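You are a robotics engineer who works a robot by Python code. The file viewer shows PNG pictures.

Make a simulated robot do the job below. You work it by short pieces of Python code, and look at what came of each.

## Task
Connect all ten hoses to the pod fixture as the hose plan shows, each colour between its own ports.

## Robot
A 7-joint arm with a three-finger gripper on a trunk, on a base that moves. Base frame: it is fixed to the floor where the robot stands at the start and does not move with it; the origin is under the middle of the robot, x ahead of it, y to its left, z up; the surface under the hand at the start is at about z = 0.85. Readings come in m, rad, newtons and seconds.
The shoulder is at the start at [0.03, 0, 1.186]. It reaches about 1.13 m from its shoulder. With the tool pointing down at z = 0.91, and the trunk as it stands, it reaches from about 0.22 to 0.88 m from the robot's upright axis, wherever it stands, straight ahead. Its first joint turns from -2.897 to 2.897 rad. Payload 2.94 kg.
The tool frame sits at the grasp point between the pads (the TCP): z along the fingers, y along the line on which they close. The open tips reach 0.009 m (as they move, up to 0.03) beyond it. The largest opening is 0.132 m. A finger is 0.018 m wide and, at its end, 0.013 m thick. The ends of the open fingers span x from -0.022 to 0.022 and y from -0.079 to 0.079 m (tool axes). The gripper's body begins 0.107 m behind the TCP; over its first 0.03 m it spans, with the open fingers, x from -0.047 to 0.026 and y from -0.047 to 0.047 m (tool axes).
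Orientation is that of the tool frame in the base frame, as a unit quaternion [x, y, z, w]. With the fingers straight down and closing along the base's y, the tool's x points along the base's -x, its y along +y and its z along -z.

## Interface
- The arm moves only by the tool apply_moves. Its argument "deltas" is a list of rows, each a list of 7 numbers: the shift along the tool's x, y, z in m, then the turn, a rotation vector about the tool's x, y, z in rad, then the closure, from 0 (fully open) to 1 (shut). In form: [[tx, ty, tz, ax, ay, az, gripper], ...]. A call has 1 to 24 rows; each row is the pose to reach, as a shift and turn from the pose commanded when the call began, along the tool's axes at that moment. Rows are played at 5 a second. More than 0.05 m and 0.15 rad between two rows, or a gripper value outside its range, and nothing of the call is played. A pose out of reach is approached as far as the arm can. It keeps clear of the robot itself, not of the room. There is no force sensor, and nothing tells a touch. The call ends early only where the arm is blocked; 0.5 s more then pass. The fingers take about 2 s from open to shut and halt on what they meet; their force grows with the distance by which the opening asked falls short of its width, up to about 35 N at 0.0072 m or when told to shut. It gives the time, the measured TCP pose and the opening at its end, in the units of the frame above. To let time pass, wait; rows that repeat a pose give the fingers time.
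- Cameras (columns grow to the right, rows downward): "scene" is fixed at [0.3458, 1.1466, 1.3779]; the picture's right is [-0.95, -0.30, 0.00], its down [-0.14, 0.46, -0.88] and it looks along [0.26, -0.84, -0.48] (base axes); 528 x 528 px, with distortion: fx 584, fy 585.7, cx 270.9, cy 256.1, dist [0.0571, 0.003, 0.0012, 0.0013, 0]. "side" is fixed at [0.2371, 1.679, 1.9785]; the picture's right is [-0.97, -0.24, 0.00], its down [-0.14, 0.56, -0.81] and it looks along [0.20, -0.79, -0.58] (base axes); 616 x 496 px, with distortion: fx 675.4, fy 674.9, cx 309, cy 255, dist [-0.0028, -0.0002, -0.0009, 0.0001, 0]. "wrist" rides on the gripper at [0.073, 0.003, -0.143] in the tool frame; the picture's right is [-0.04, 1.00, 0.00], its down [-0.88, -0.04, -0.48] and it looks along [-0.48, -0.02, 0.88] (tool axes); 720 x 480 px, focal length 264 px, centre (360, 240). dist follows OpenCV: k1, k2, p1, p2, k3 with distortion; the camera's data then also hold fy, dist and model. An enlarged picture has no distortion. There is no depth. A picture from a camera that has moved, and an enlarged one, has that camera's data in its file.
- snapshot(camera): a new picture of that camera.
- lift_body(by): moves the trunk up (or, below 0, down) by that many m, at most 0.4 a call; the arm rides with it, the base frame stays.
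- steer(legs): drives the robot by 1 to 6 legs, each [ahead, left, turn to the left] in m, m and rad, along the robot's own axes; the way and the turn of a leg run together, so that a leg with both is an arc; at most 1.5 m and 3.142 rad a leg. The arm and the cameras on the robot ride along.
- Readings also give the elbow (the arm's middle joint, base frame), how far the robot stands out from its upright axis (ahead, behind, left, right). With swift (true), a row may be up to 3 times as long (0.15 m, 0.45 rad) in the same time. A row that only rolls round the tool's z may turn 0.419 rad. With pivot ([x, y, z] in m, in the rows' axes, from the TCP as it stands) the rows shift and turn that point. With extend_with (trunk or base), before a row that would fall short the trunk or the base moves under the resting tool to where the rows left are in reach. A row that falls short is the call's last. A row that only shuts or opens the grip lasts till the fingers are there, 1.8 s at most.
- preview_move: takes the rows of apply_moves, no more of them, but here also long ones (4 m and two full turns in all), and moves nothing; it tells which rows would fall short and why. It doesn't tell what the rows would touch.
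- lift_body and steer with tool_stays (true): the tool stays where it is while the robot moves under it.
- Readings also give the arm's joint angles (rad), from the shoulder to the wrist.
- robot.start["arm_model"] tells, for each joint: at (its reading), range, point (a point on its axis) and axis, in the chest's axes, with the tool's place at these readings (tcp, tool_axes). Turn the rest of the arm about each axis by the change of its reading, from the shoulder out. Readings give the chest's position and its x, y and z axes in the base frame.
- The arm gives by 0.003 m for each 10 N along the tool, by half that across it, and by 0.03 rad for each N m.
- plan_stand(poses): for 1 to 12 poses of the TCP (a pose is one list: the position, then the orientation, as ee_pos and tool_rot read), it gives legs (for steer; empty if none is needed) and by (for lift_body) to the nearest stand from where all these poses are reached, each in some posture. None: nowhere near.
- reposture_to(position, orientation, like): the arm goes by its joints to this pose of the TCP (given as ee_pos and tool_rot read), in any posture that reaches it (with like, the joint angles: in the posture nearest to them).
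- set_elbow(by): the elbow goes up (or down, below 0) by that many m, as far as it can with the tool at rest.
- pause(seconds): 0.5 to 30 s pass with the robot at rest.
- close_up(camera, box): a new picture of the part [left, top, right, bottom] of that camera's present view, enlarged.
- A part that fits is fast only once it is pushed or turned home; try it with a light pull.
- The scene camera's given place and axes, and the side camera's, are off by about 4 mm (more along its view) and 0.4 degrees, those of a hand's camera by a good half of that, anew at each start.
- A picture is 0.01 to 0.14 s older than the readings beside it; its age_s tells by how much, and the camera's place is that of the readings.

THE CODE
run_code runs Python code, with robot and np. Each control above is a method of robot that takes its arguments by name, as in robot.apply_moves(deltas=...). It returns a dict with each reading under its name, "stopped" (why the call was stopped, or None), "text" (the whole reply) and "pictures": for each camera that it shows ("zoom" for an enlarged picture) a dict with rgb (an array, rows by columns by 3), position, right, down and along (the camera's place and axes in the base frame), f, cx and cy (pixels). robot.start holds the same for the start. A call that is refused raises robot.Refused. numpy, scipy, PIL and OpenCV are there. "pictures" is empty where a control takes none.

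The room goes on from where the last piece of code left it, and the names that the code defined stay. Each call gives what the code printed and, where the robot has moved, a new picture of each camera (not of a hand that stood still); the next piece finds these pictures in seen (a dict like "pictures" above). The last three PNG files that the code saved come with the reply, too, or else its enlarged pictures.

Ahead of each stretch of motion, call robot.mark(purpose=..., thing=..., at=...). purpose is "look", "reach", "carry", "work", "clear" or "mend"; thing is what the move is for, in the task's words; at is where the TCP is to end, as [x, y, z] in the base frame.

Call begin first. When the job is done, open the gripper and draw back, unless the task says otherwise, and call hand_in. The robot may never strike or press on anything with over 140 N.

Request:
begin()

```text
The code runs in /workdir/runs/start0.
clock: 0.0
ee_pos: [0.4577, -0.1706, 1.1708]
tool_rot: [0.0, 1.0, 0.0, 0.0]
grip_width: 0.132
joint angles: [0.382, -0.08, 0.344, 1.841, 0.0, 1.035, -0.384]
elbow: [0.1034, -0.0304, 1.6153]
trunk travel left (down, up): [-0.25, 0.29]
robot x, y, heading: [-0.0001, -0.001, 0.001]
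stands out: [0.519, 0.27, 0.273, 0.27]
chest position: [0.0038, -0.001, 1.1854]
chest axes: [[1.0, 0.0, -0.0031], [0.0, 1.0, 0.0001], [0.0031, -0.0001, 1.0]]
at 0 s; pictures: scene, wrist, side
```

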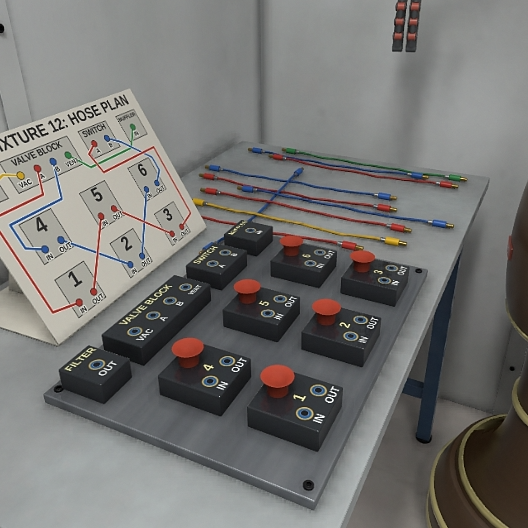

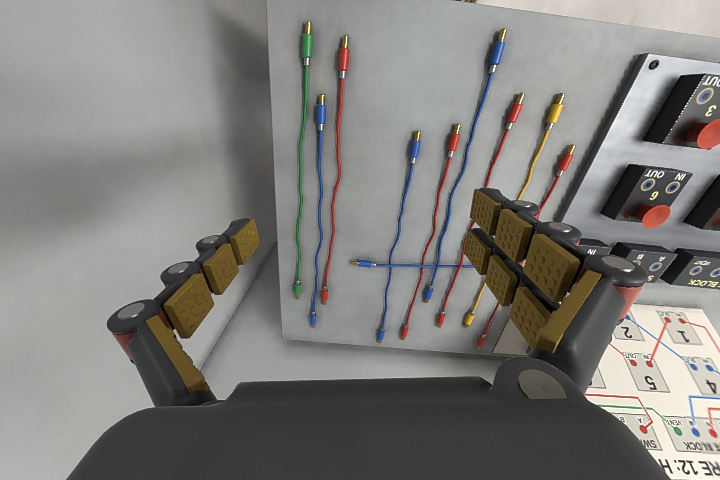

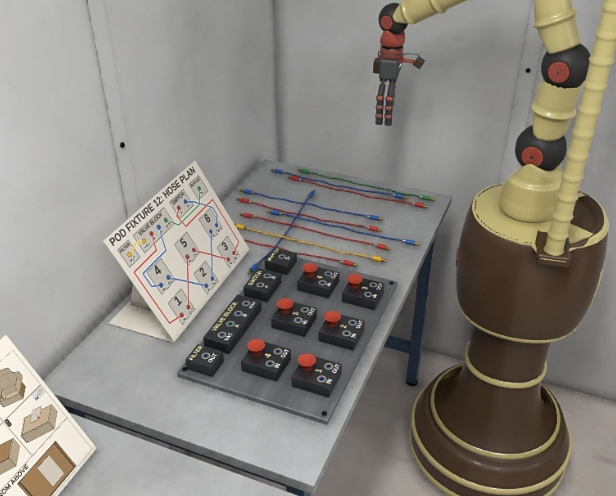

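```python
import json, os
from PIL import Image
print(robot.start.keys())
for k,v in robot.start.items():
    if k not in('pictures','text'): print(k, v)
for c,p in robot.start['pictures'].items():
    print(c, {k:v for k,v in p.items() if k!='rgb'})
def save(p,name):
    Image.fromarray(p['rgb']).save(name)
r=robot.close_up(camera='scene',box=[0,80,220,350])
save(r['pictures']['zoom'],'a.png')
print({k:v for k,v in r['pictures']['zoom'].items() if k!='rgb'}, r['pictures']['zoom']['rgb'].shape)
r=robot.close_up(camera='side',box=[95,150,265,350])
save(r['pictures']['zoom'],'b.png')
r=robot.close_up(camera='wrist',box=[560,290,720,480])
save(r['pictures']['zoom'],'c.png')
```

```text
dict_keys(['stopped', 'text', 'clock', 'ee_pos', 'tool_rot', 'grip_width', 'joint angles', 'elbow', 'trunk travel left (down, up)', 'robot x, y, heading', 'stands out', 'chest position', 'chest axes', 'pictures', 'arm_model'])
stopped None
clock 0.0
ee_pos [0.4577, -0.1706, 1.1708]
tool_rot [0.0, 1.0, 0.0, 0.0]
grip_width 0.132
joint angles [0.382, -0.08, 0.344, 1.841, 0.0, 1.035, -0.384]
elbow [0.1034, -0.0304, 1.6153]
trunk travel left (down, up) [-0.25, 0.29]
robot x, y, heading [-0.0001, -0.001, 0.001]
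stands out [0.519, 0.27, 0.273, 0.27]
chest position [0.0038, -0.001, 1.1854]
chest axes [[1.0, 0.0, -0.0031], [0.0, 1.0, 0.0001], [0.0031, -0.0001, 1.0]]
arm_model {'at': [0.38275, -0.08081, 0.3447, 1.84062, 0.00087, 1.03515, -0.3831], 'range': [[-2.86234, 2.86234], [-1.46608, 2.05949], [-0.45379, 1.65806], [0.03491, 2.56563], [-2.86234, 2.86234], [-2.00713, 2.00713], [-3.00197, 3.00197]], 'point': [[0.0269, 0.0001, -0.1768], [0.0264, 0.0001, 0.0012], [0.0089, 0.0068, 0.224], [0.0996, -0.0299, 0.4293], [0.2248, -0.0803, 0.3983], [0.4494, -0.1705, 0.2562], [0.4498, -0.1705, 0.1862]], 'axis': [[0.0031, -0.0001, -1.0], [0.3734, 0.9277, 0.0011], [0.3734, 0.9277, 0.0011], [0.3734, 0.9277, 0.0011], [0.8002, -0.3216, -0.5062], [0.3738, 0.9275, 0.0018], [0.0052, -0.0002, -1.0]], 'slides': [False, False, False, False, False, False, False], 'tcp': [0.4508, -0.1706, -0.0118], 'tool_axes': [[-1.0, 0.0, -0.0052], [0.0, 1.0, -0.0002], [0.0052, -0.0002, -1.0]]}
scene {'position': array([0.3458, 1.1466, 1.3779]), 'right': array([-0.9546, -0.2978,  0.    ]), 'down': array([-0.1435,  0.4598, -0.8763]), 'along': array([ 0.261 , -0.8366, -0.4817]), 'f': 584.0, 'cx': 270.9, 'cy': 256.1, 'fy': 585.7, 'dist': array([0.0571, 0.003 , 0.0012, 0.0013, 0.    ]), 'model': 'radial', 'age_s': 0.084}
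wrist {'position': array([ 0.3837, -0.1671,  1.3125]), 'right': array([ 4.230e-02,  9.991e-01, -6.000e-04]), 'down': array([ 0.8793, -0.0369,  0.4749]), 'along': array([ 0.4744, -0.0206, -0.8801]), 'f': 263.7, 'cx': 360.0, 'cy': 240.0, 'age_s': 0.038}
side {'position': array([0.2371, 1.679 , 1.9785]), 'right': array([-0.9706, -0.2408,  0.    ]), 'down': array([-0.1401,  0.5649, -0.8132]), 'along': array([ 0.1958, -0.7892, -0.582 ]), 'f': 675.4, 'cx': 309.0, 'cy': 255.0, 'fy': 674.9, 'dist': array([-0.0028, -0.0002, -0.0009,  0.0001,  0.    ]), 'model': 'radial', 'age_s': 0.072}
{'position': array([0.3458, 1.1466, 1.3779]), 'right': array([-0.9546, -0.2978,  0.    ]), 'down': array([-0.1435,  0.4598, -0.8763]), 'along': array([ 0.261 , -0.8366, -0.4817]), 'f': 1149.5, 'cx': 530.8, 'cy': 344.0, 'age_s': 0.084} (528, 528, 3)
at 0 s; pictures: a.png, b.png, c.png
```

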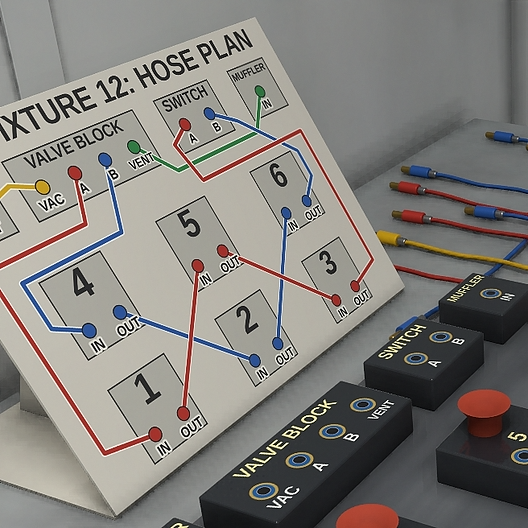

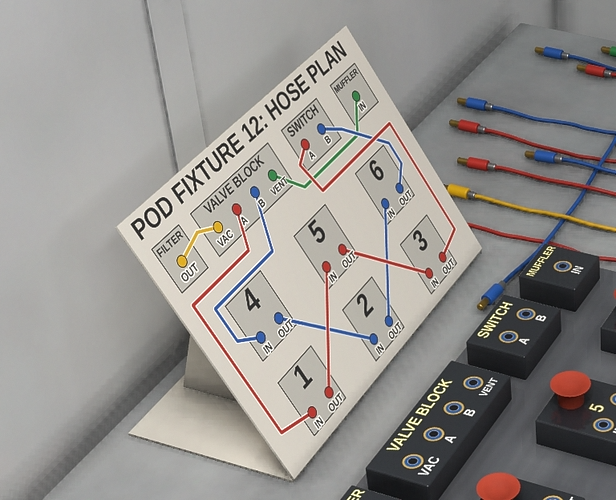

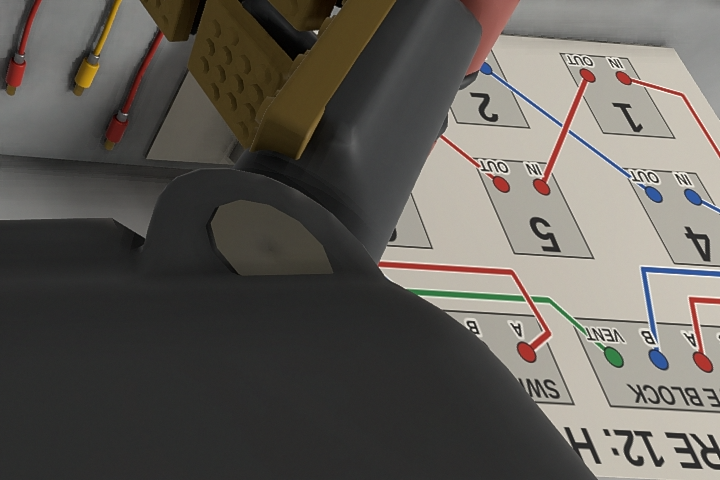

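```python
r=robot.close_up(camera='scene',box=[180,120,480,300])
save(r['pictures']['zoom'],'a.png')
r=robot.close_up(camera='scene',box=[40,200,440,500])
save(r['pictures']['zoom'],'b.png')
r=robot.close_up(camera='wrist',box=[260,0,620,360])
save(r['pictures']['zoom'],'c.png')
```

```text
at 0 s; pictures: a.png, b.png, c.png
```

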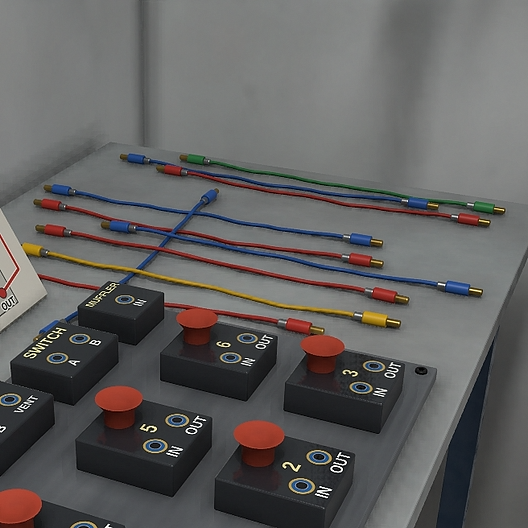

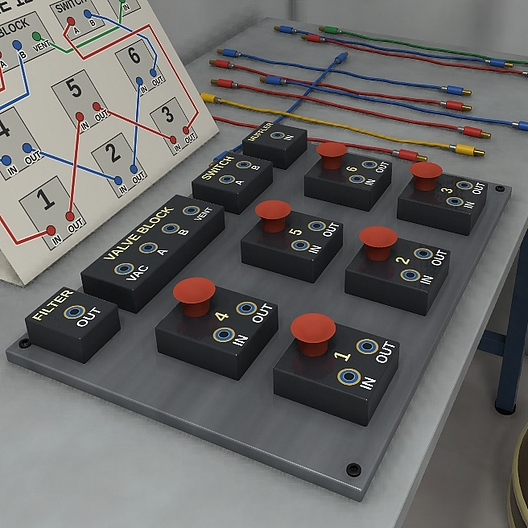

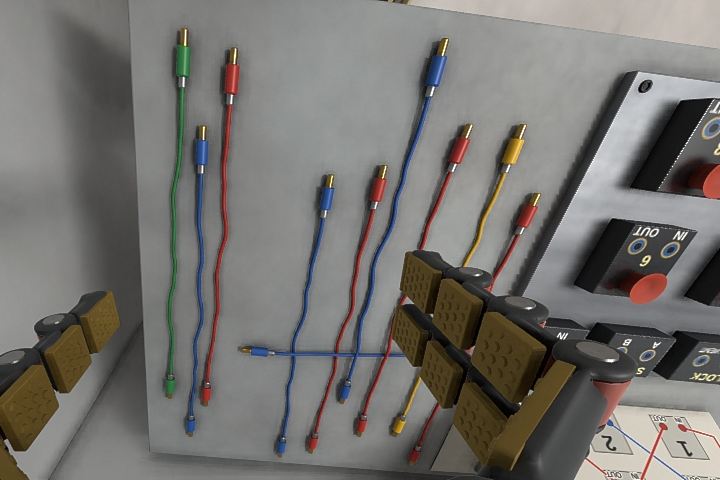

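```python
import cv2
from scipy.spatial.transform import Rotation as Rot
from PIL import ImageDraw
np.set_printoptions(precision=4,suppress=True,linewidth=150)
def camR(p): return np.array([p['right'],p['down'],p['along']],float)
def Kd(p):
    K=np.array([[p['f'],0,p['cx']],[0,p.get('fy',p['f']),p['cy']],[0,0,1]],float)
    return K,np.array(p.get('dist',np.zeros(5)),float)
def proj(p,X):
    X=np.atleast_2d(np.array(X,float)); c=(X-p['position'])@camR(p).T
    K,d=Kd(p); x=c[:,0]/c[:,2]; y=c[:,1]/c[:,2]; r2=x*x+y*y
    k=1+d[0]*r2+d[1]*r2**2+d[4]*r2**3
    xd=x*k+2*d[2]*x*y+d[3]*(r2+2*x*x); yd=y*k+d[2]*(r2+2*y*y)+2*d[3]*x*y
    return np.stack([K[0,0]*xd+K[0,2],K[1,1]*yd+K[1,2]],1)
def ray(p,uv):
    K,d=Kd(p); n=cv2.undistortPoints(np.array([[uv]],float),K,d)[0,0]
    v=np.array([n[0],n[1],1.])@camR(p); return v/np.linalg.norm(v)
def onz(p,uv,z):
    v=ray(p,uv); o=np.array(p['position']); return o+v*(z-o[2])/v[2]
def tri(obs):
    A=np.zeros((3,3));b=np.zeros(3)
    for p,uv in obs:
        v=ray(p,uv);M=np.eye(3)-np.outer(v,v);A+=M;b+=M@p['position']
    X=np.linalg.solve(A,b)
    return X,[float(np.linalg.norm(np.cross(X-p['position'],ray(p,uv)))) for p,uv in obs]
def zoom(cam,box):
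    return robot.close_up(camera=cam,box=[int(round(b)) for b in box])['pictures']['zoom']
def ortho(ps,z,xr,yr,res=0.001,grid=0.05):
    # image: up = +x, left = +y
    xs=np.arange(xr[1],xr[0],-res); ys=np.arange(yr[1],yr[0],-res)
    Y,X=np.meshgrid(ys,xs); P=np.stack([X.ravel(),Y.ravel(),np.full(X.size,z)],1)
    out=np.zeros(X.shape+(3,),np.uint8)
    if isinstance(ps,dict): ps=[ps]
    for p in ps:
        uv=proj(p,P).astype(np.float32).reshape(X.shape+(2,))
        im=cv2.remap(p['rgb'],uv[...,0]-0.5,uv[...,1]-0.5,cv2.INTER_LINEAR)
        h,w=p['rgb'].shape[:2]; m=(uv[...,0]>1)&(uv[...,0]<w-1)&(uv[...,1]>1)&(uv[...,1]<h-1)&(((P-p['position'])@p['along']).reshape(X.shape)>0)
        out[m]=im[m]
    I=Image.fromarray(out); D=ImageDraw.Draw(I,'RGBA')
    if grid:
        for x in np.arange(np.ceil(xr[0]/grid)*grid,xr[1],grid):
            r=(xr[1]-x)/res; D.line([(0,r),(I.width,r)],fill=(255,255,255,50)); D.text((2,r),'%.2f'%x,fill=(255,255,0,255))
        for y in np.arange(np.ceil(yr[0]/grid)*grid,yr[1],grid):
            c=(yr[1]-y)/res; D.line([(c,0),(c,I.height)],fill=(255,255,255,50)); D.text((c+1,2),'%.2f'%y,fill=(255,255,0,255))
    return I
def tiles(cam,box,n=3,m=3):
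    l,t,r,b=box; out=[]
    for i in range(n):
        for j in range(m):
            out.append(zoom(cam,[l+(r-l)*i/n-3*(i>0),t+(b-t)*j/m-3*(j>0),l+(r-l)*(i+1)/n+3*(i<n-1),t+(b-t)*(j+1)/m+3*(j<m-1)]))
    return out
S0=robot.start['pictures']
T0={'scene':tiles('scene',[0,120,500,520],4,4),'side':tiles('side',[60,150,460,490],4,4),'wrist':tiles('wrist',[260,0,720,360],3,3)}
for c in T0: ortho(T0[c],0.855,(0.2,0.95),(-0.4,0.8),0.001).save(c+'.png')
```

```text
at 0 s; pictures: scene.png, side.png, wrist.png
```

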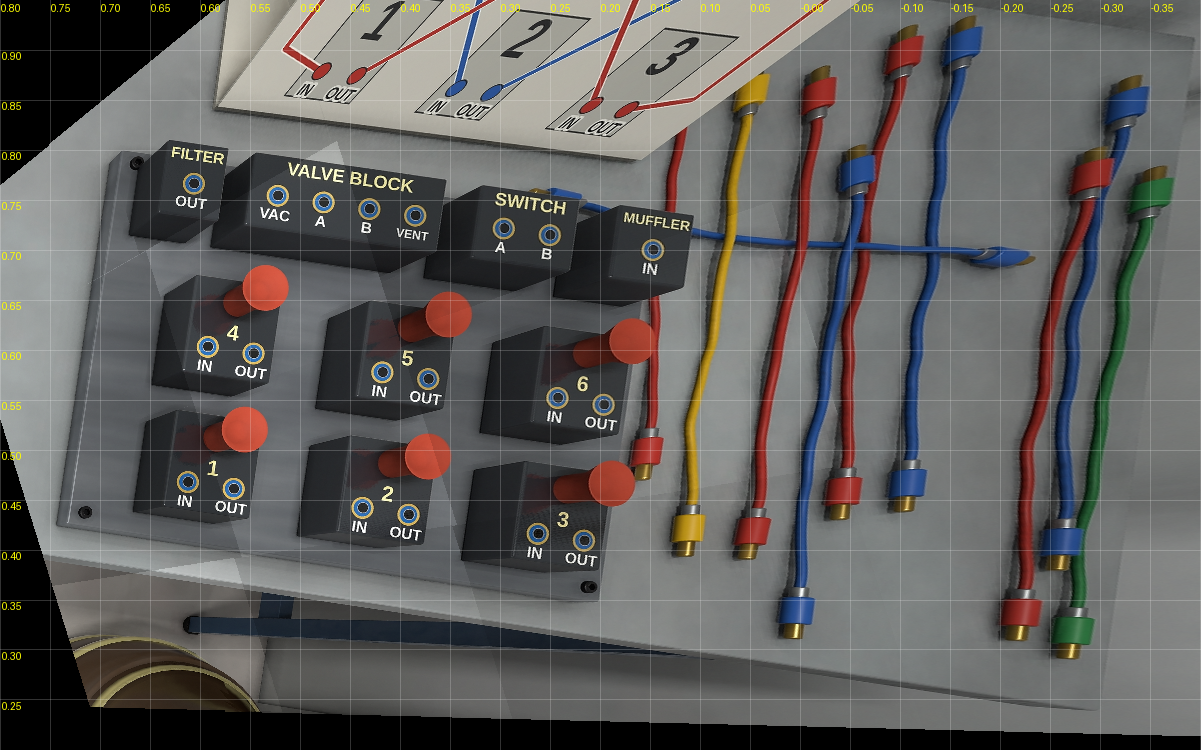

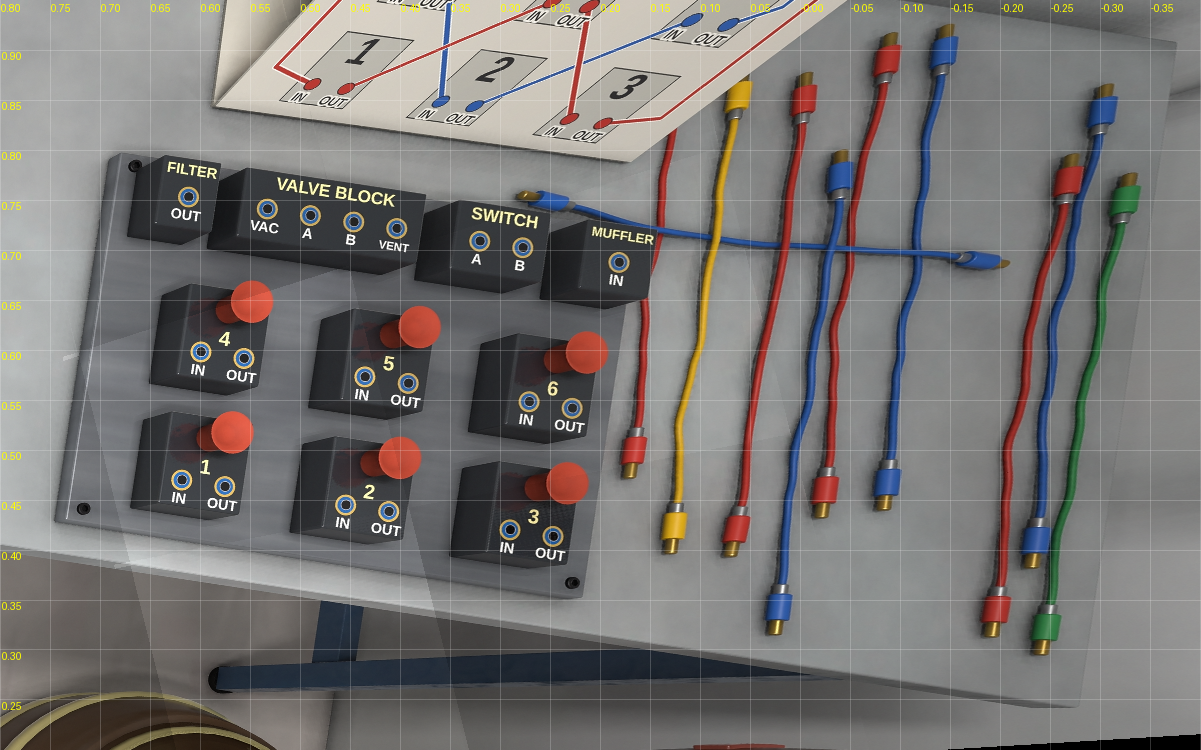

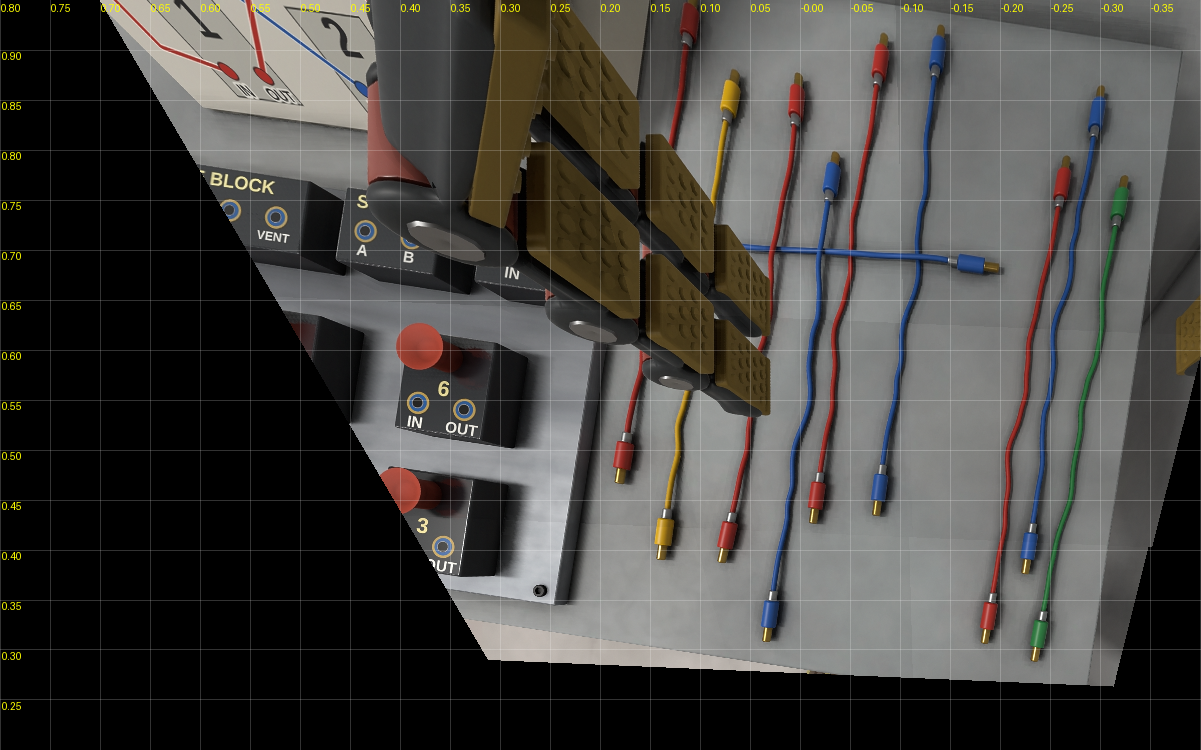

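```python
save(zoom('wrist',[340,225,470,310]),'a.png')
save(zoom('scene',[195,155,315,275]),'b.png')
save(zoom('wrist',[280,10,400,140]),'c.png')
```

```text
at 0 s; pictures: a.png, b.png, c.png
```

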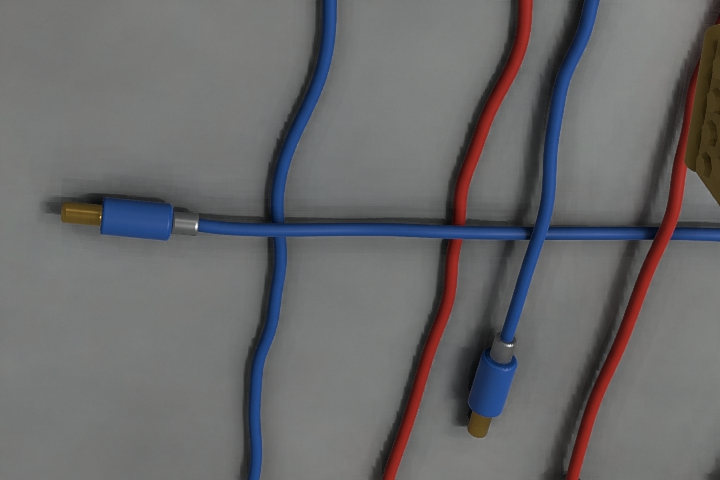

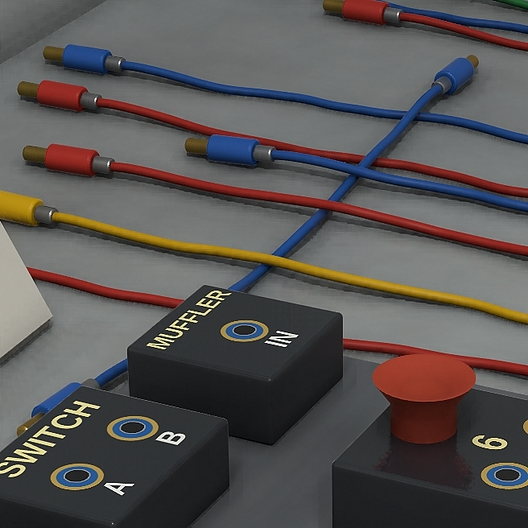

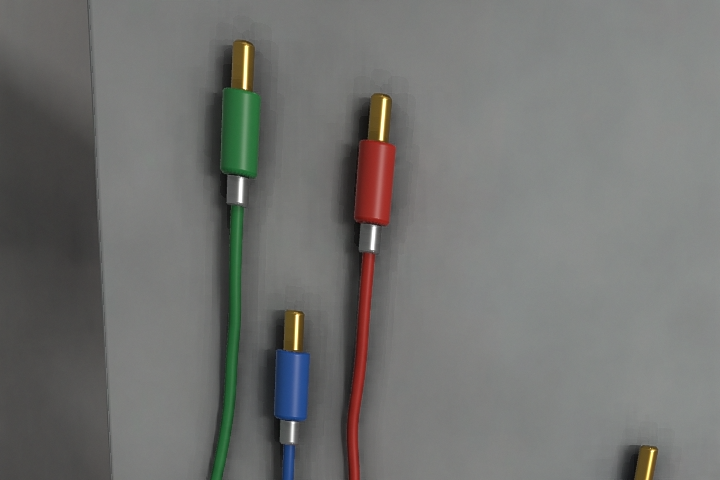

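```python
def o2w(c,r,xr=(0.2,0.95),yr=(-0.4,0.8),res=0.001,z=0.855): return np.array([xr[1]-r*res,yr[1]-c*res,z])
side_px={'F':(188,197),'VAC':(267,209),'VA':(310,215),'VB':(354,222),'VENT':(397,229),'SA':(480,241),'SB':(523,247),'M':(619,262),
'4I':(201,352),'4O':(244,358),'5I':(365,377),'5O':(408,383),'6I':(529,402),'6O':(572,408),'1I':(182,480),'1O':(225,486),'2I':(346,505),'2O':(389,511),'3I':(510,530),'3O':(553,536)}
scene_px={'F':(194,184),'VAC':(277,196),'VA':(323,202),'VB':(369,209),'VENT':(415,215),'SA':(504,228),'SB':(550,235),'M':(653,250),
'4I':(208,347),'4O':(254,353),'5I':(382,372),'5O':(428,379),'6I':(557,398),'6O':(604,404),'1I':(188,482),'1O':(234,489),'2I':(362,508),'2O':(409,514),'3I':(538,534),'3O':(584,540)}
wr_px={'VB':(230,210),'VENT':(276,217),'SA':(365,231),'6I':(418,403),'6O':(464,410),'3O':(443,546)}
for k in side_px:
    obs=[(S0['side'],proj(S0['side'],o2w(*side_px[k]))[0]),(S0['scene'],proj(S0['scene'],o2w(*scene_px[k]))[0])]
    X,e=tri(obs); s=''
    if k in wr_px:
        obs.append((S0['wrist'],proj(S0['wrist'],o2w(*wr_px[k]))[0])); X2,e2=tri(obs); s=str(X2)+str(np.array(e2))
    print(k,X,np.array(e),s)
```

```text
F [0.7364 0.6451 0.8914] [0.0011 0.0011] 
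VAC [0.7232 0.5717 0.8944] [0.0012 0.0012] 
VA [0.7163 0.532  0.8964] [0.0015 0.0015] 
VB [0.7086 0.4919 0.8982] [0.0014 0.0014] [0.7059 0.4964 0.9014][0.002  0.0013 0.0016]
VENT [0.6999 0.4559 0.9027] [0.0012 0.0012] [0.6996 0.4551 0.9015][0.0016 0.0013 0.0017]
SA [0.6871 0.3787 0.9047] [0.0016 0.0016] [0.6876 0.3752 0.9016][0.0022 0.0018 0.0022]
SB [0.6809 0.3379 0.9051] [0.002 0.002] 
M [0.6648 0.2519 0.9091] [0.0019 0.0019] 
4I [0.5871 0.6288 0.8878] [0.0015 0.0015] 
4O [0.5787 0.5937 0.8946] [0.0018 0.0018] 
5I [0.5562 0.4914 0.9068] [0.0016 0.0016] 
5O [0.5497 0.4521 0.9083] [0.0019 0.0019] 
6I [0.5307 0.3427 0.9125] [0.0014 0.0014] [0.533  0.3274 0.9015][0.0027 0.002  0.0025]
6O [0.5244 0.3052 0.9149] [0.0013 0.0013] [0.5271 0.2859 0.9018][0.003  0.0024 0.0029]
1I [0.4562 0.6722 0.9131] [0.0019 0.0019] 
1O [0.4479 0.6427 0.9239] [0.0021 0.0021] 
2I [0.4318 0.5235 0.9184] [0.0014 0.0014] 
2O [0.4259 0.4856 0.9207] [0.0012 0.0012] 
3I [0.4086 0.369  0.9186] [0.0011 0.0011] 
3O [0.4032 0.3277 0.918 ] [0.0009 0.0009] [0.4043 0.304  0.902 ][0.0032 0.0021 0.0024]
at 0 s; pictures: none, as the robot has not moved
```

```python
save(zoom('side',[325,0,455,130]),'a.png')
save(zoom('scene',[365,0,445,60]),'b.png')
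save(zoom('wrist',[450,170,660,390]),'c.png')
```

```text
at 0 s; pictures: a.png, b.png, c.png
```

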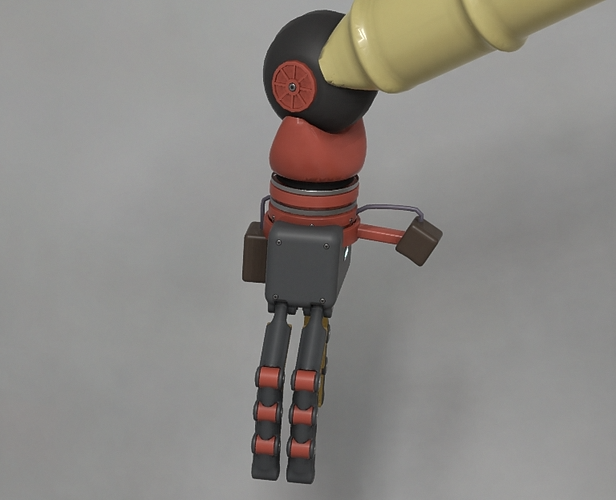

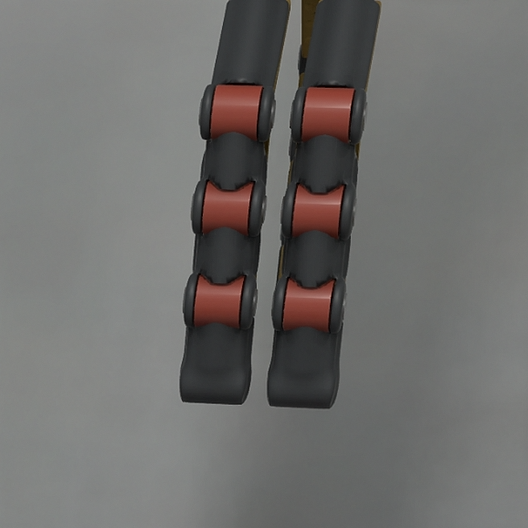

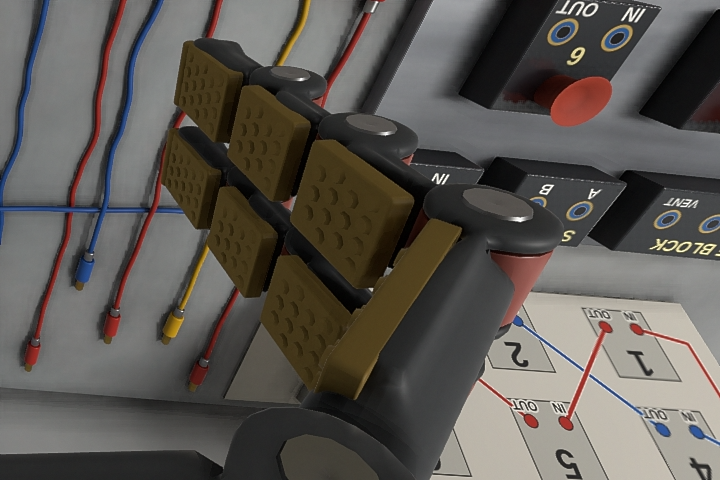

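```python
save(zoom('wrist',[90,205,280,410]),'a.png')
save(zoom('side',[350,60,420,130]),'b.png')
save(zoom('wrist',[455,180,545,280]),'c.png')
```

```text
at 0 s; pictures: a.png, b.png, c.png
```

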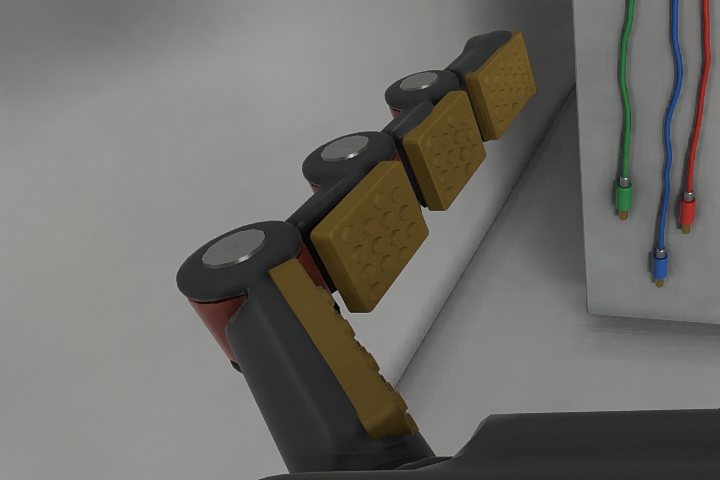

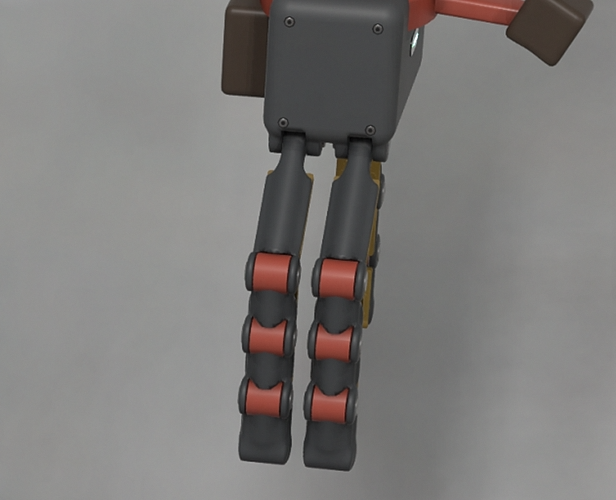

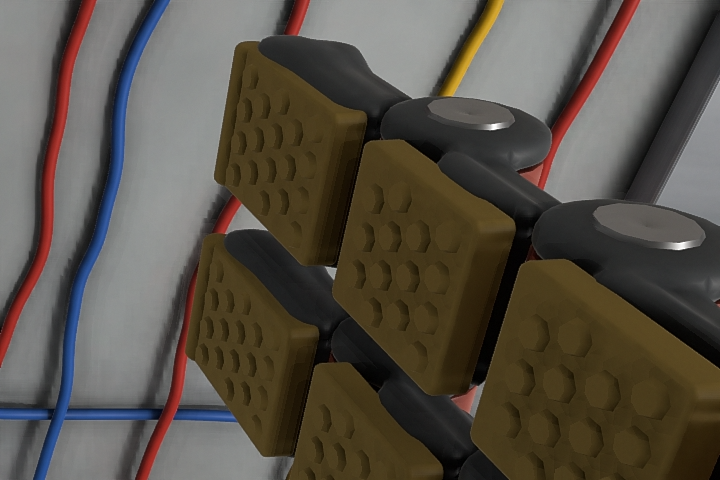

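```python
def pose(r): return np.array(r['ee_pos'],float),Rot.from_quat(r['tool_rot']).as_matrix()
P0,R0=pose(robot.start)
w=S0['wrist']
camp=R0.T@(w['position']-P0); camA=camR(w)@R0
print(camp,camA)
def draw(p,pts=(),lines=(),scale=1,col=(0,255,255)):
    I=Image.fromarray(p['rgb']).resize((p['rgb'].shape[1]*scale,p['rgb'].shape[0]*scale),Image.BICUBIC); D=ImageDraw.Draw(I)
    for X in pts:
        u,v=proj(p,X)[0]*scale; D.line([(u-4,v),(u+4,v)],fill=col); D.line([(u,v-4),(u,v+4)],fill=col)
    for L in lines:
        D.line([tuple(q*scale) for q in proj(p,L)],fill=col)
    return I
def pads(op,zt):
    L=[]
    for x0,x1,s in((-.022,-.004,1),(.004,.022,1),(-.009,.009,-1)):
        y=s*op/2; L.append(np.array([[x0,y,zt-.02],[x0,y,zt],[x1,y,zt],[x1,y,zt-.02]]))
    return L
L=[l@R0.T+P0 for l in pads(0.132,0.009)]
draw(zoom('wrist',[450,180,540,280]),lines=L,scale=2).save('a.png')
draw(zoom('wrist',[200,205,280,280]),lines=L,scale=2).save('b.png')
ortho(tiles('side',[20,280,400,496],4,3),0.85,(0.2,1.1),(0.3,1.2),0.001).save('c.png')
```

```text
[ 0.074   0.0035 -0.1417] [[-0.0423  0.9991  0.0006]
 [-0.8793 -0.0369 -0.4749]
 [-0.4744 -0.0206  0.8801]]
at 0 s; pictures: a.png, b.png, c.png
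```

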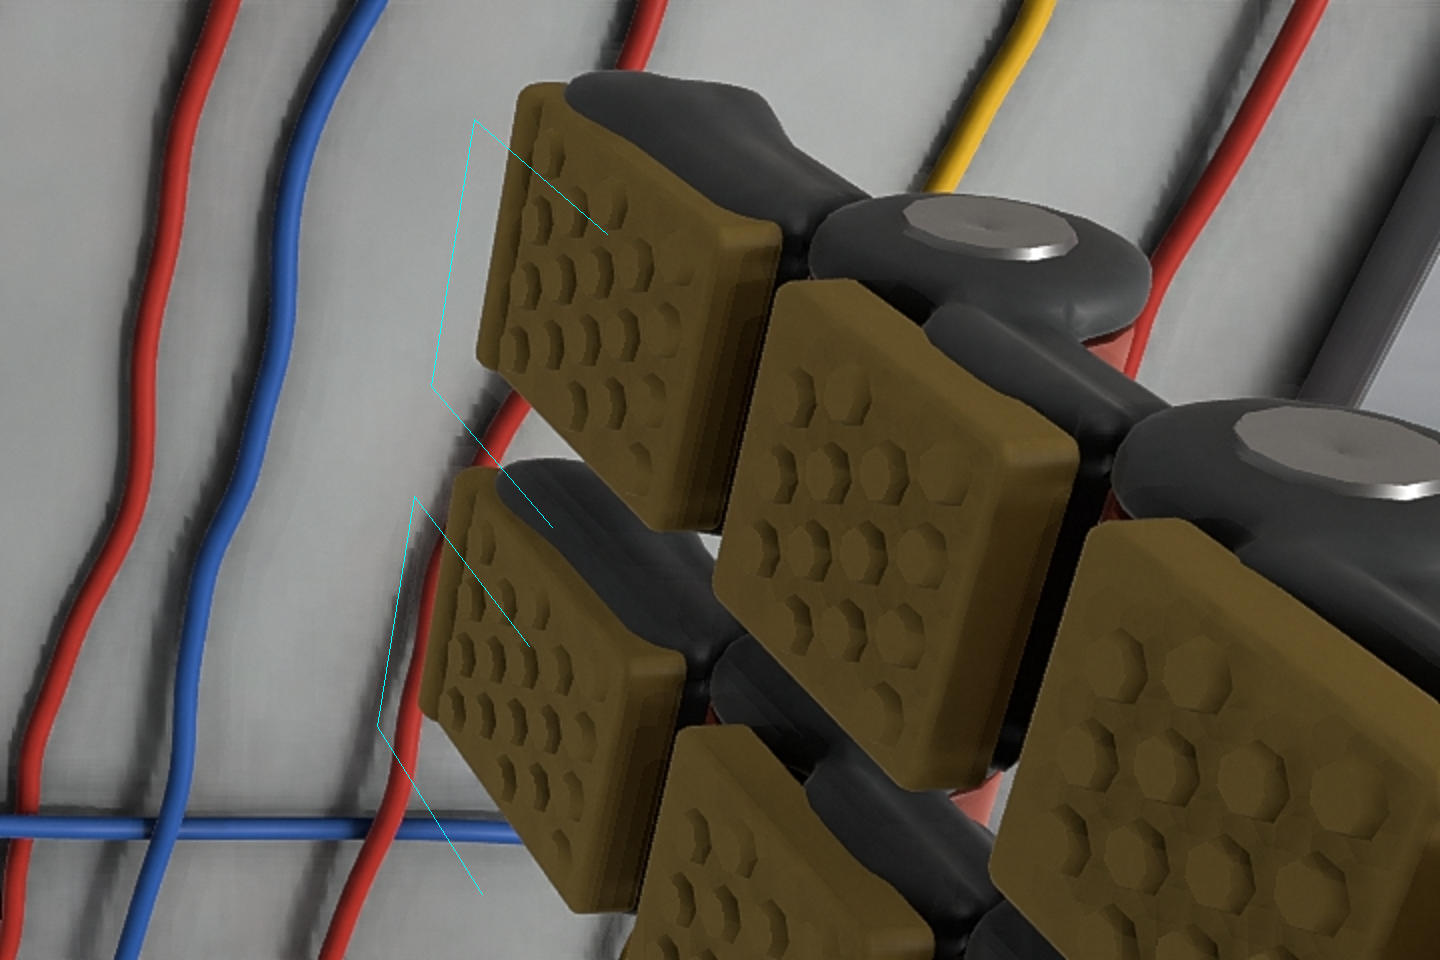

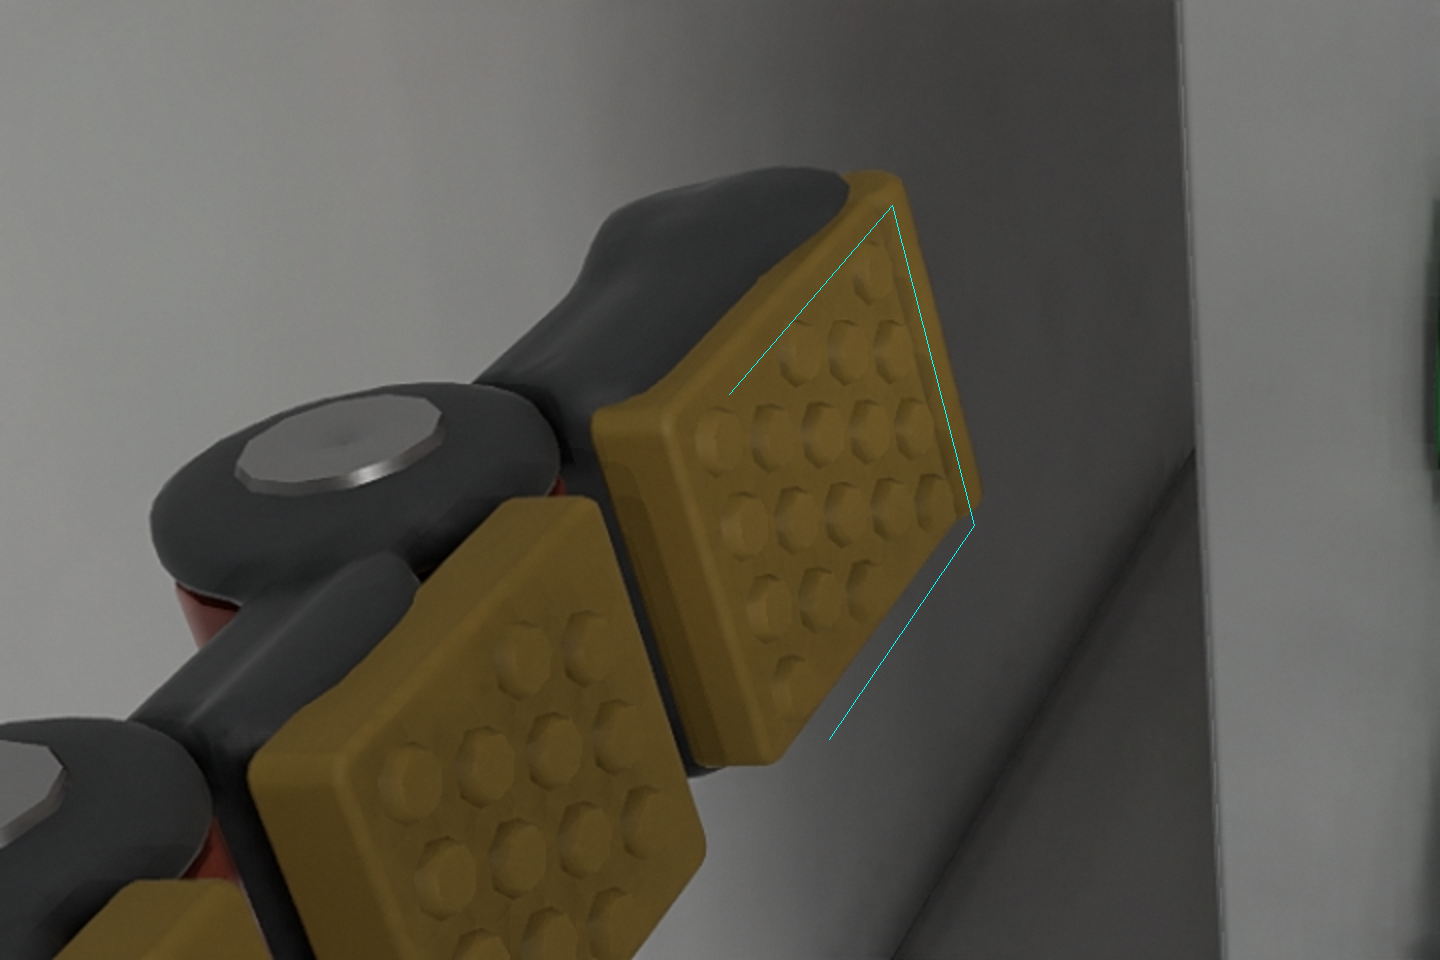

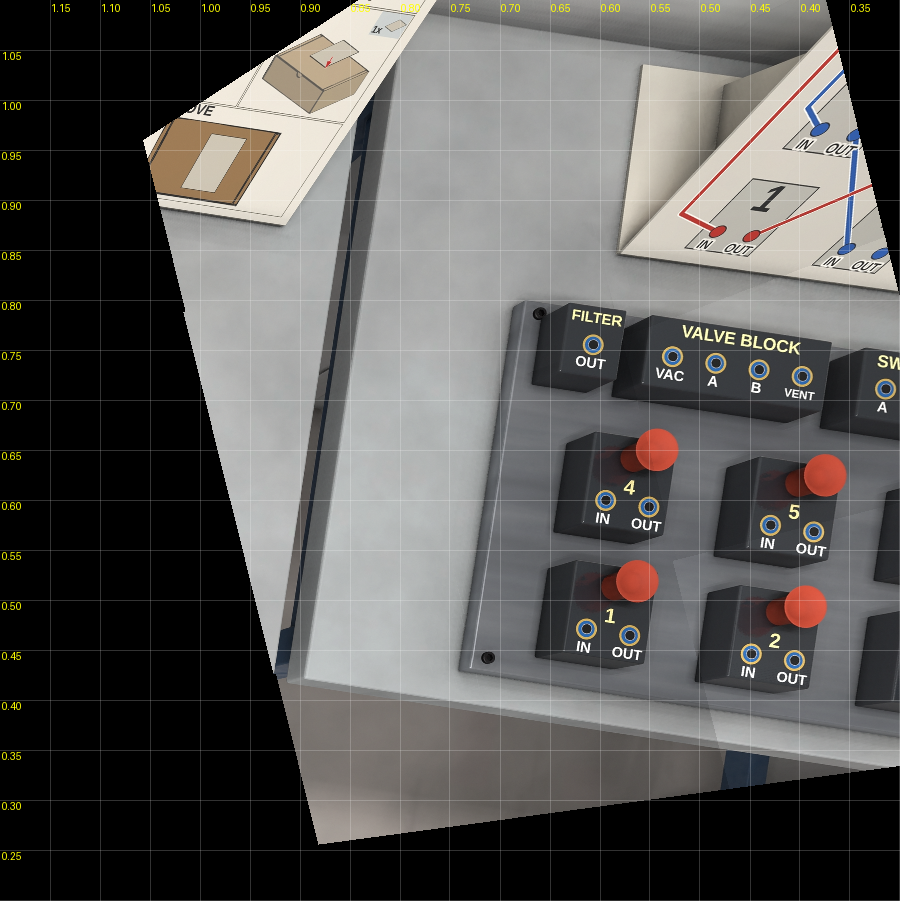

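```python
ZP=0.9015
PORT={k:onz(S0['side'],proj(S0['side'],o2w(*side_px[k]))[0],ZP) for k in side_px}
def zat(cam,full,X,half):
    # enlarged picture around world point X; half in px of the full picture
    u,v=proj(full,X)[0]; h,w=full['rgb'].shape[:2]; hx=half*w/h
    l=np.clip(u-hx,0,w-2*hx); t=np.clip(v-half,0,h-2*half)
    return zoom(cam,[l,t,l+2*hx,t+2*half])
def patch(p,X,half=0.016,res=0.0001,ax=None):
    n=int(round(half/res)); g=np.arange(-n,n+1)*res
    a,b=(np.array([0,-1.,0]),np.array([-1.,0,0])) if ax is None else ax
    P=X+g[None,:,None]*a+g[:,None,None]*b
    uv=proj(p,P.reshape(-1,3)).astype(np.float32).reshape(2*n+1,2*n+1,2)
    return cv2.remap(p['rgb'],uv[...,0]-0.5,uv[...,1]-0.5,cv2.INTER_CUBIC)
ims=[]
for cam,half in(('scene',44),('side',41),('wrist',40)):
    row=[]
    for k in('6I','6O','3O','VENT'):
        z=zat(cam,S0[cam],PORT[k],half); row.append(patch(z,PORT[k]))
    ims.append(np.hstack(row))
Image.fromarray(np.vstack(ims)).save('a.png')
```

```text
at 0 s; pictures: a.png
```

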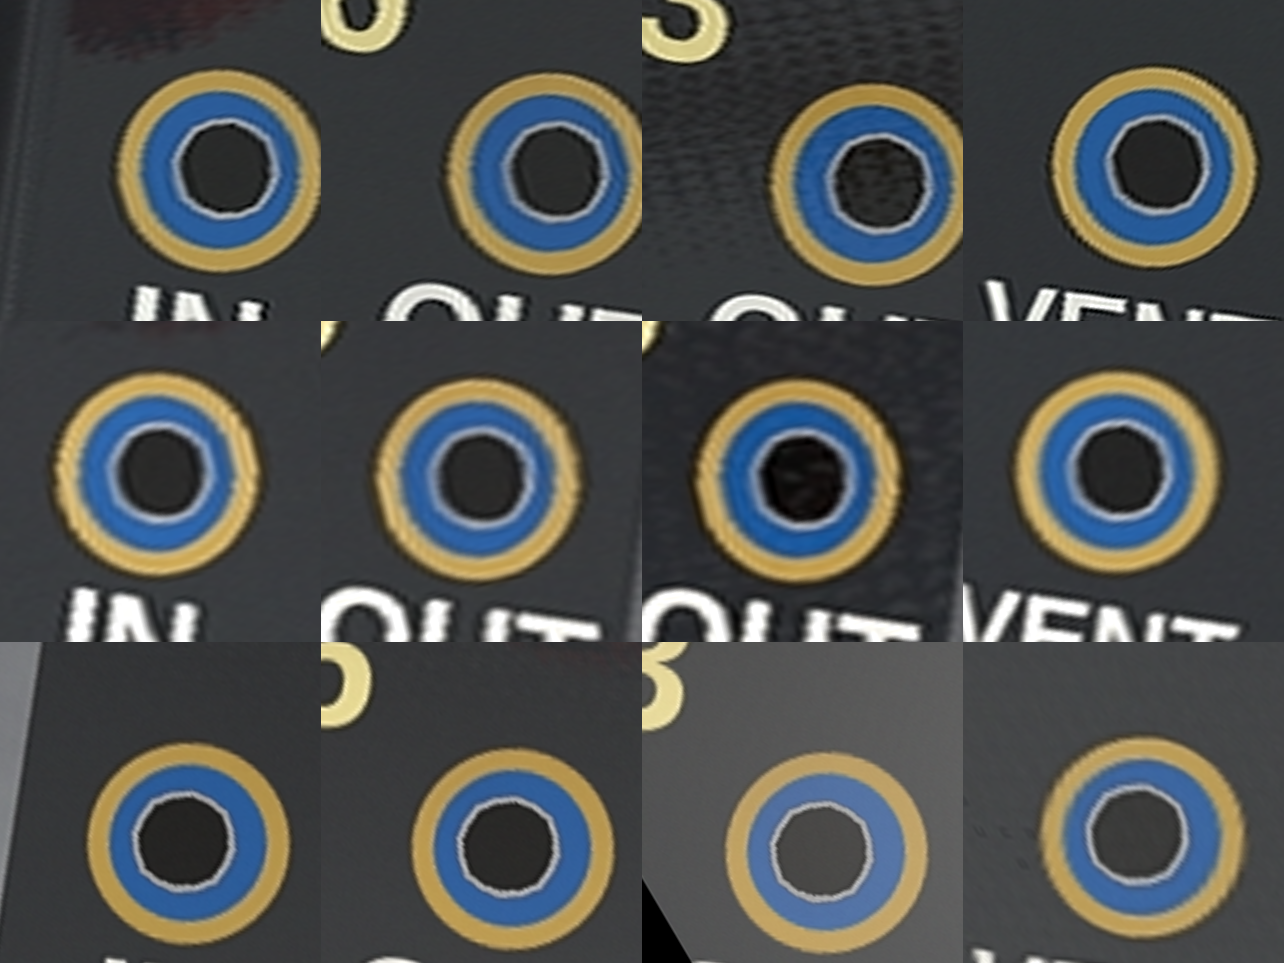

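```python
from scipy.optimize import least_squares
def ringT(res,half=0.0115):
    n=int(round(half/res)); g=np.arange(-n,n+1)*res; r=np.hypot(g[:,None],g[None,:])
    T=np.zeros_like(r); T[(r>0.0078)&(r<0.0100)]=1; T[(r>0.0055)&(r<=0.0078)]=-1
    return cv2.GaussianBlur(T.astype(np.float32),(0,0),0.0003/res)
def findport(p,X,search=0.012,res=0.0002):
    im=patch(p,X,0.0115+search,res).astype(np.float32)
    o=np.clip((im[...,0]+im[...,1])/2-im[...,2],-60,60)
    T=ringT(res); m=cv2.matchTemplate(o,T,cv2.TM_CCOEFF_NORMED)
    i,j=np.unravel_index(m.argmax(),m.shape); s=m[i,j]; di=dj=0
    if 0<i<m.shape[0]-1 and 0<j<m.shape[1]-1:
        di=0.5*(m[i-1,j]-m[i+1,j])/(m[i-1,j]-2*s+m[i+1,j]); dj=0.5*(m[i,j-1]-m[i,j+1])/(m[i,j-1]-2*s+m[i,j+1])
    c=(m.shape[0]-1)/2
    return X+np.array([-(i+di-c)*res,-(j+dj-c)*res,0]),float(s)
OBS=[]  # (camera, view id, picture data, name, ray in camera axes)
def lite(p): return {k:v for k,v in p.items() if k!='rgb'}
def addobs(cam,vid,p,name,X):
    c=camR(p)@(X-p['position']); OBS.append((cam,vid,lite(p),name,c[:2]/c[2]))
for cam,half in(('scene',44),('side',41),('wrist',40)):
    for k in PORT:
        if cam=='wrist' and k not in wr_px: continue
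        z=zat(cam,S0[cam],PORT[k],half); X,s=findport(z,PORT[k],0.014)
        print(cam,k,X,round(s,2))
        if s>0.7: addobs(cam,cam+'0',z,k,X)
```

```text
scene F [0.7295 0.6545 0.9015] 0.97
scene VAC [0.7183 0.5783 0.9015] 0.96
scene VA [0.7123 0.5365 0.9015] 0.96
scene VB [0.7063 0.4948 0.9015] 0.96
scene VENT [0.7003 0.4529 0.9015] 0.96
scene SA [0.6885 0.3723 0.9015] 0.96
scene SB [0.6825 0.3303 0.9015] 0.96
scene M [0.669  0.2364 0.9015] 0.95
scene 4I [0.5808 0.642  0.9015] 0.95
scene 4O [0.5747 0.6003 0.9015] 0.95
scene 5I [0.5575 0.483  0.9015] 0.95
scene 5O [0.5514 0.4411 0.9015] 0.95
scene 6I [0.5341 0.3234 0.9015] 0.96
scene 6O [0.5281 0.2812 0.9015] 0.95
scene 1I [0.4576 0.6601 0.9015] 0.95
scene 1O [0.4514 0.6184 0.9015] 0.96
scene 2I [0.4341 0.5009 0.9015] 0.95
scene 2O [0.4279 0.4591 0.9015] 0.95
scene 3I [0.4105 0.3412 0.9015] 0.95
scene 3O [0.4043 0.2993 0.9015] 0.95
side F [0.7321 0.6563 0.9015] 0.96
side VAC [0.7207 0.5806 0.9015] 0.95
side VA [0.7144 0.5391 0.9015] 0.96
side VB [0.7081 0.4979 0.9015] 0.96
side VENT [0.7019 0.4566 0.9015] 0.96
side SA [0.6898 0.3771 0.9015] 0.95
side SB [0.6835 0.3357 0.9015] 0.95
side M [0.6695 0.2434 0.9015] 0.94
side 4I [0.5836 0.6442 0.9015] 0.95
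side 4O [0.5774 0.603  0.9015] 0.94
side 5I [0.5598 0.4871 0.9015] 0.94
side 5O [0.5535 0.4457 0.9015] 0.94
side 6I [0.5359 0.3297 0.9015] 0.95
side 6O [0.5296 0.2885 0.9015] 0.95
side 1I [0.4608 0.6627 0.9015] 0.95
side 1O [0.4546 0.6215 0.9015] 0.95
side 2I [0.437  0.5055 0.9015] 0.95
side 2O [0.4306 0.4641 0.9015] 0.95
side 3I [0.413  0.3481 0.9015] 0.94
side 3O [0.4068 0.3068 0.9015] 0.95
wrist VB [0.7039 0.4957 0.9015] 0.84
wrist VENT [0.6975 0.4541 0.9015] 0.97
wrist SA [0.6852 0.3738 0.9015] 0.97
wrist 6I [0.531  0.3266 0.9015] 0.96
wrist 6O [0.5248 0.2851 0.9015] 0.97
wrist 3O [0.4017 0.304  0.9015] 0.97
at 0 s; pictures: 127_zoom.png, 128_zoom.png, 129_zoom.png
```

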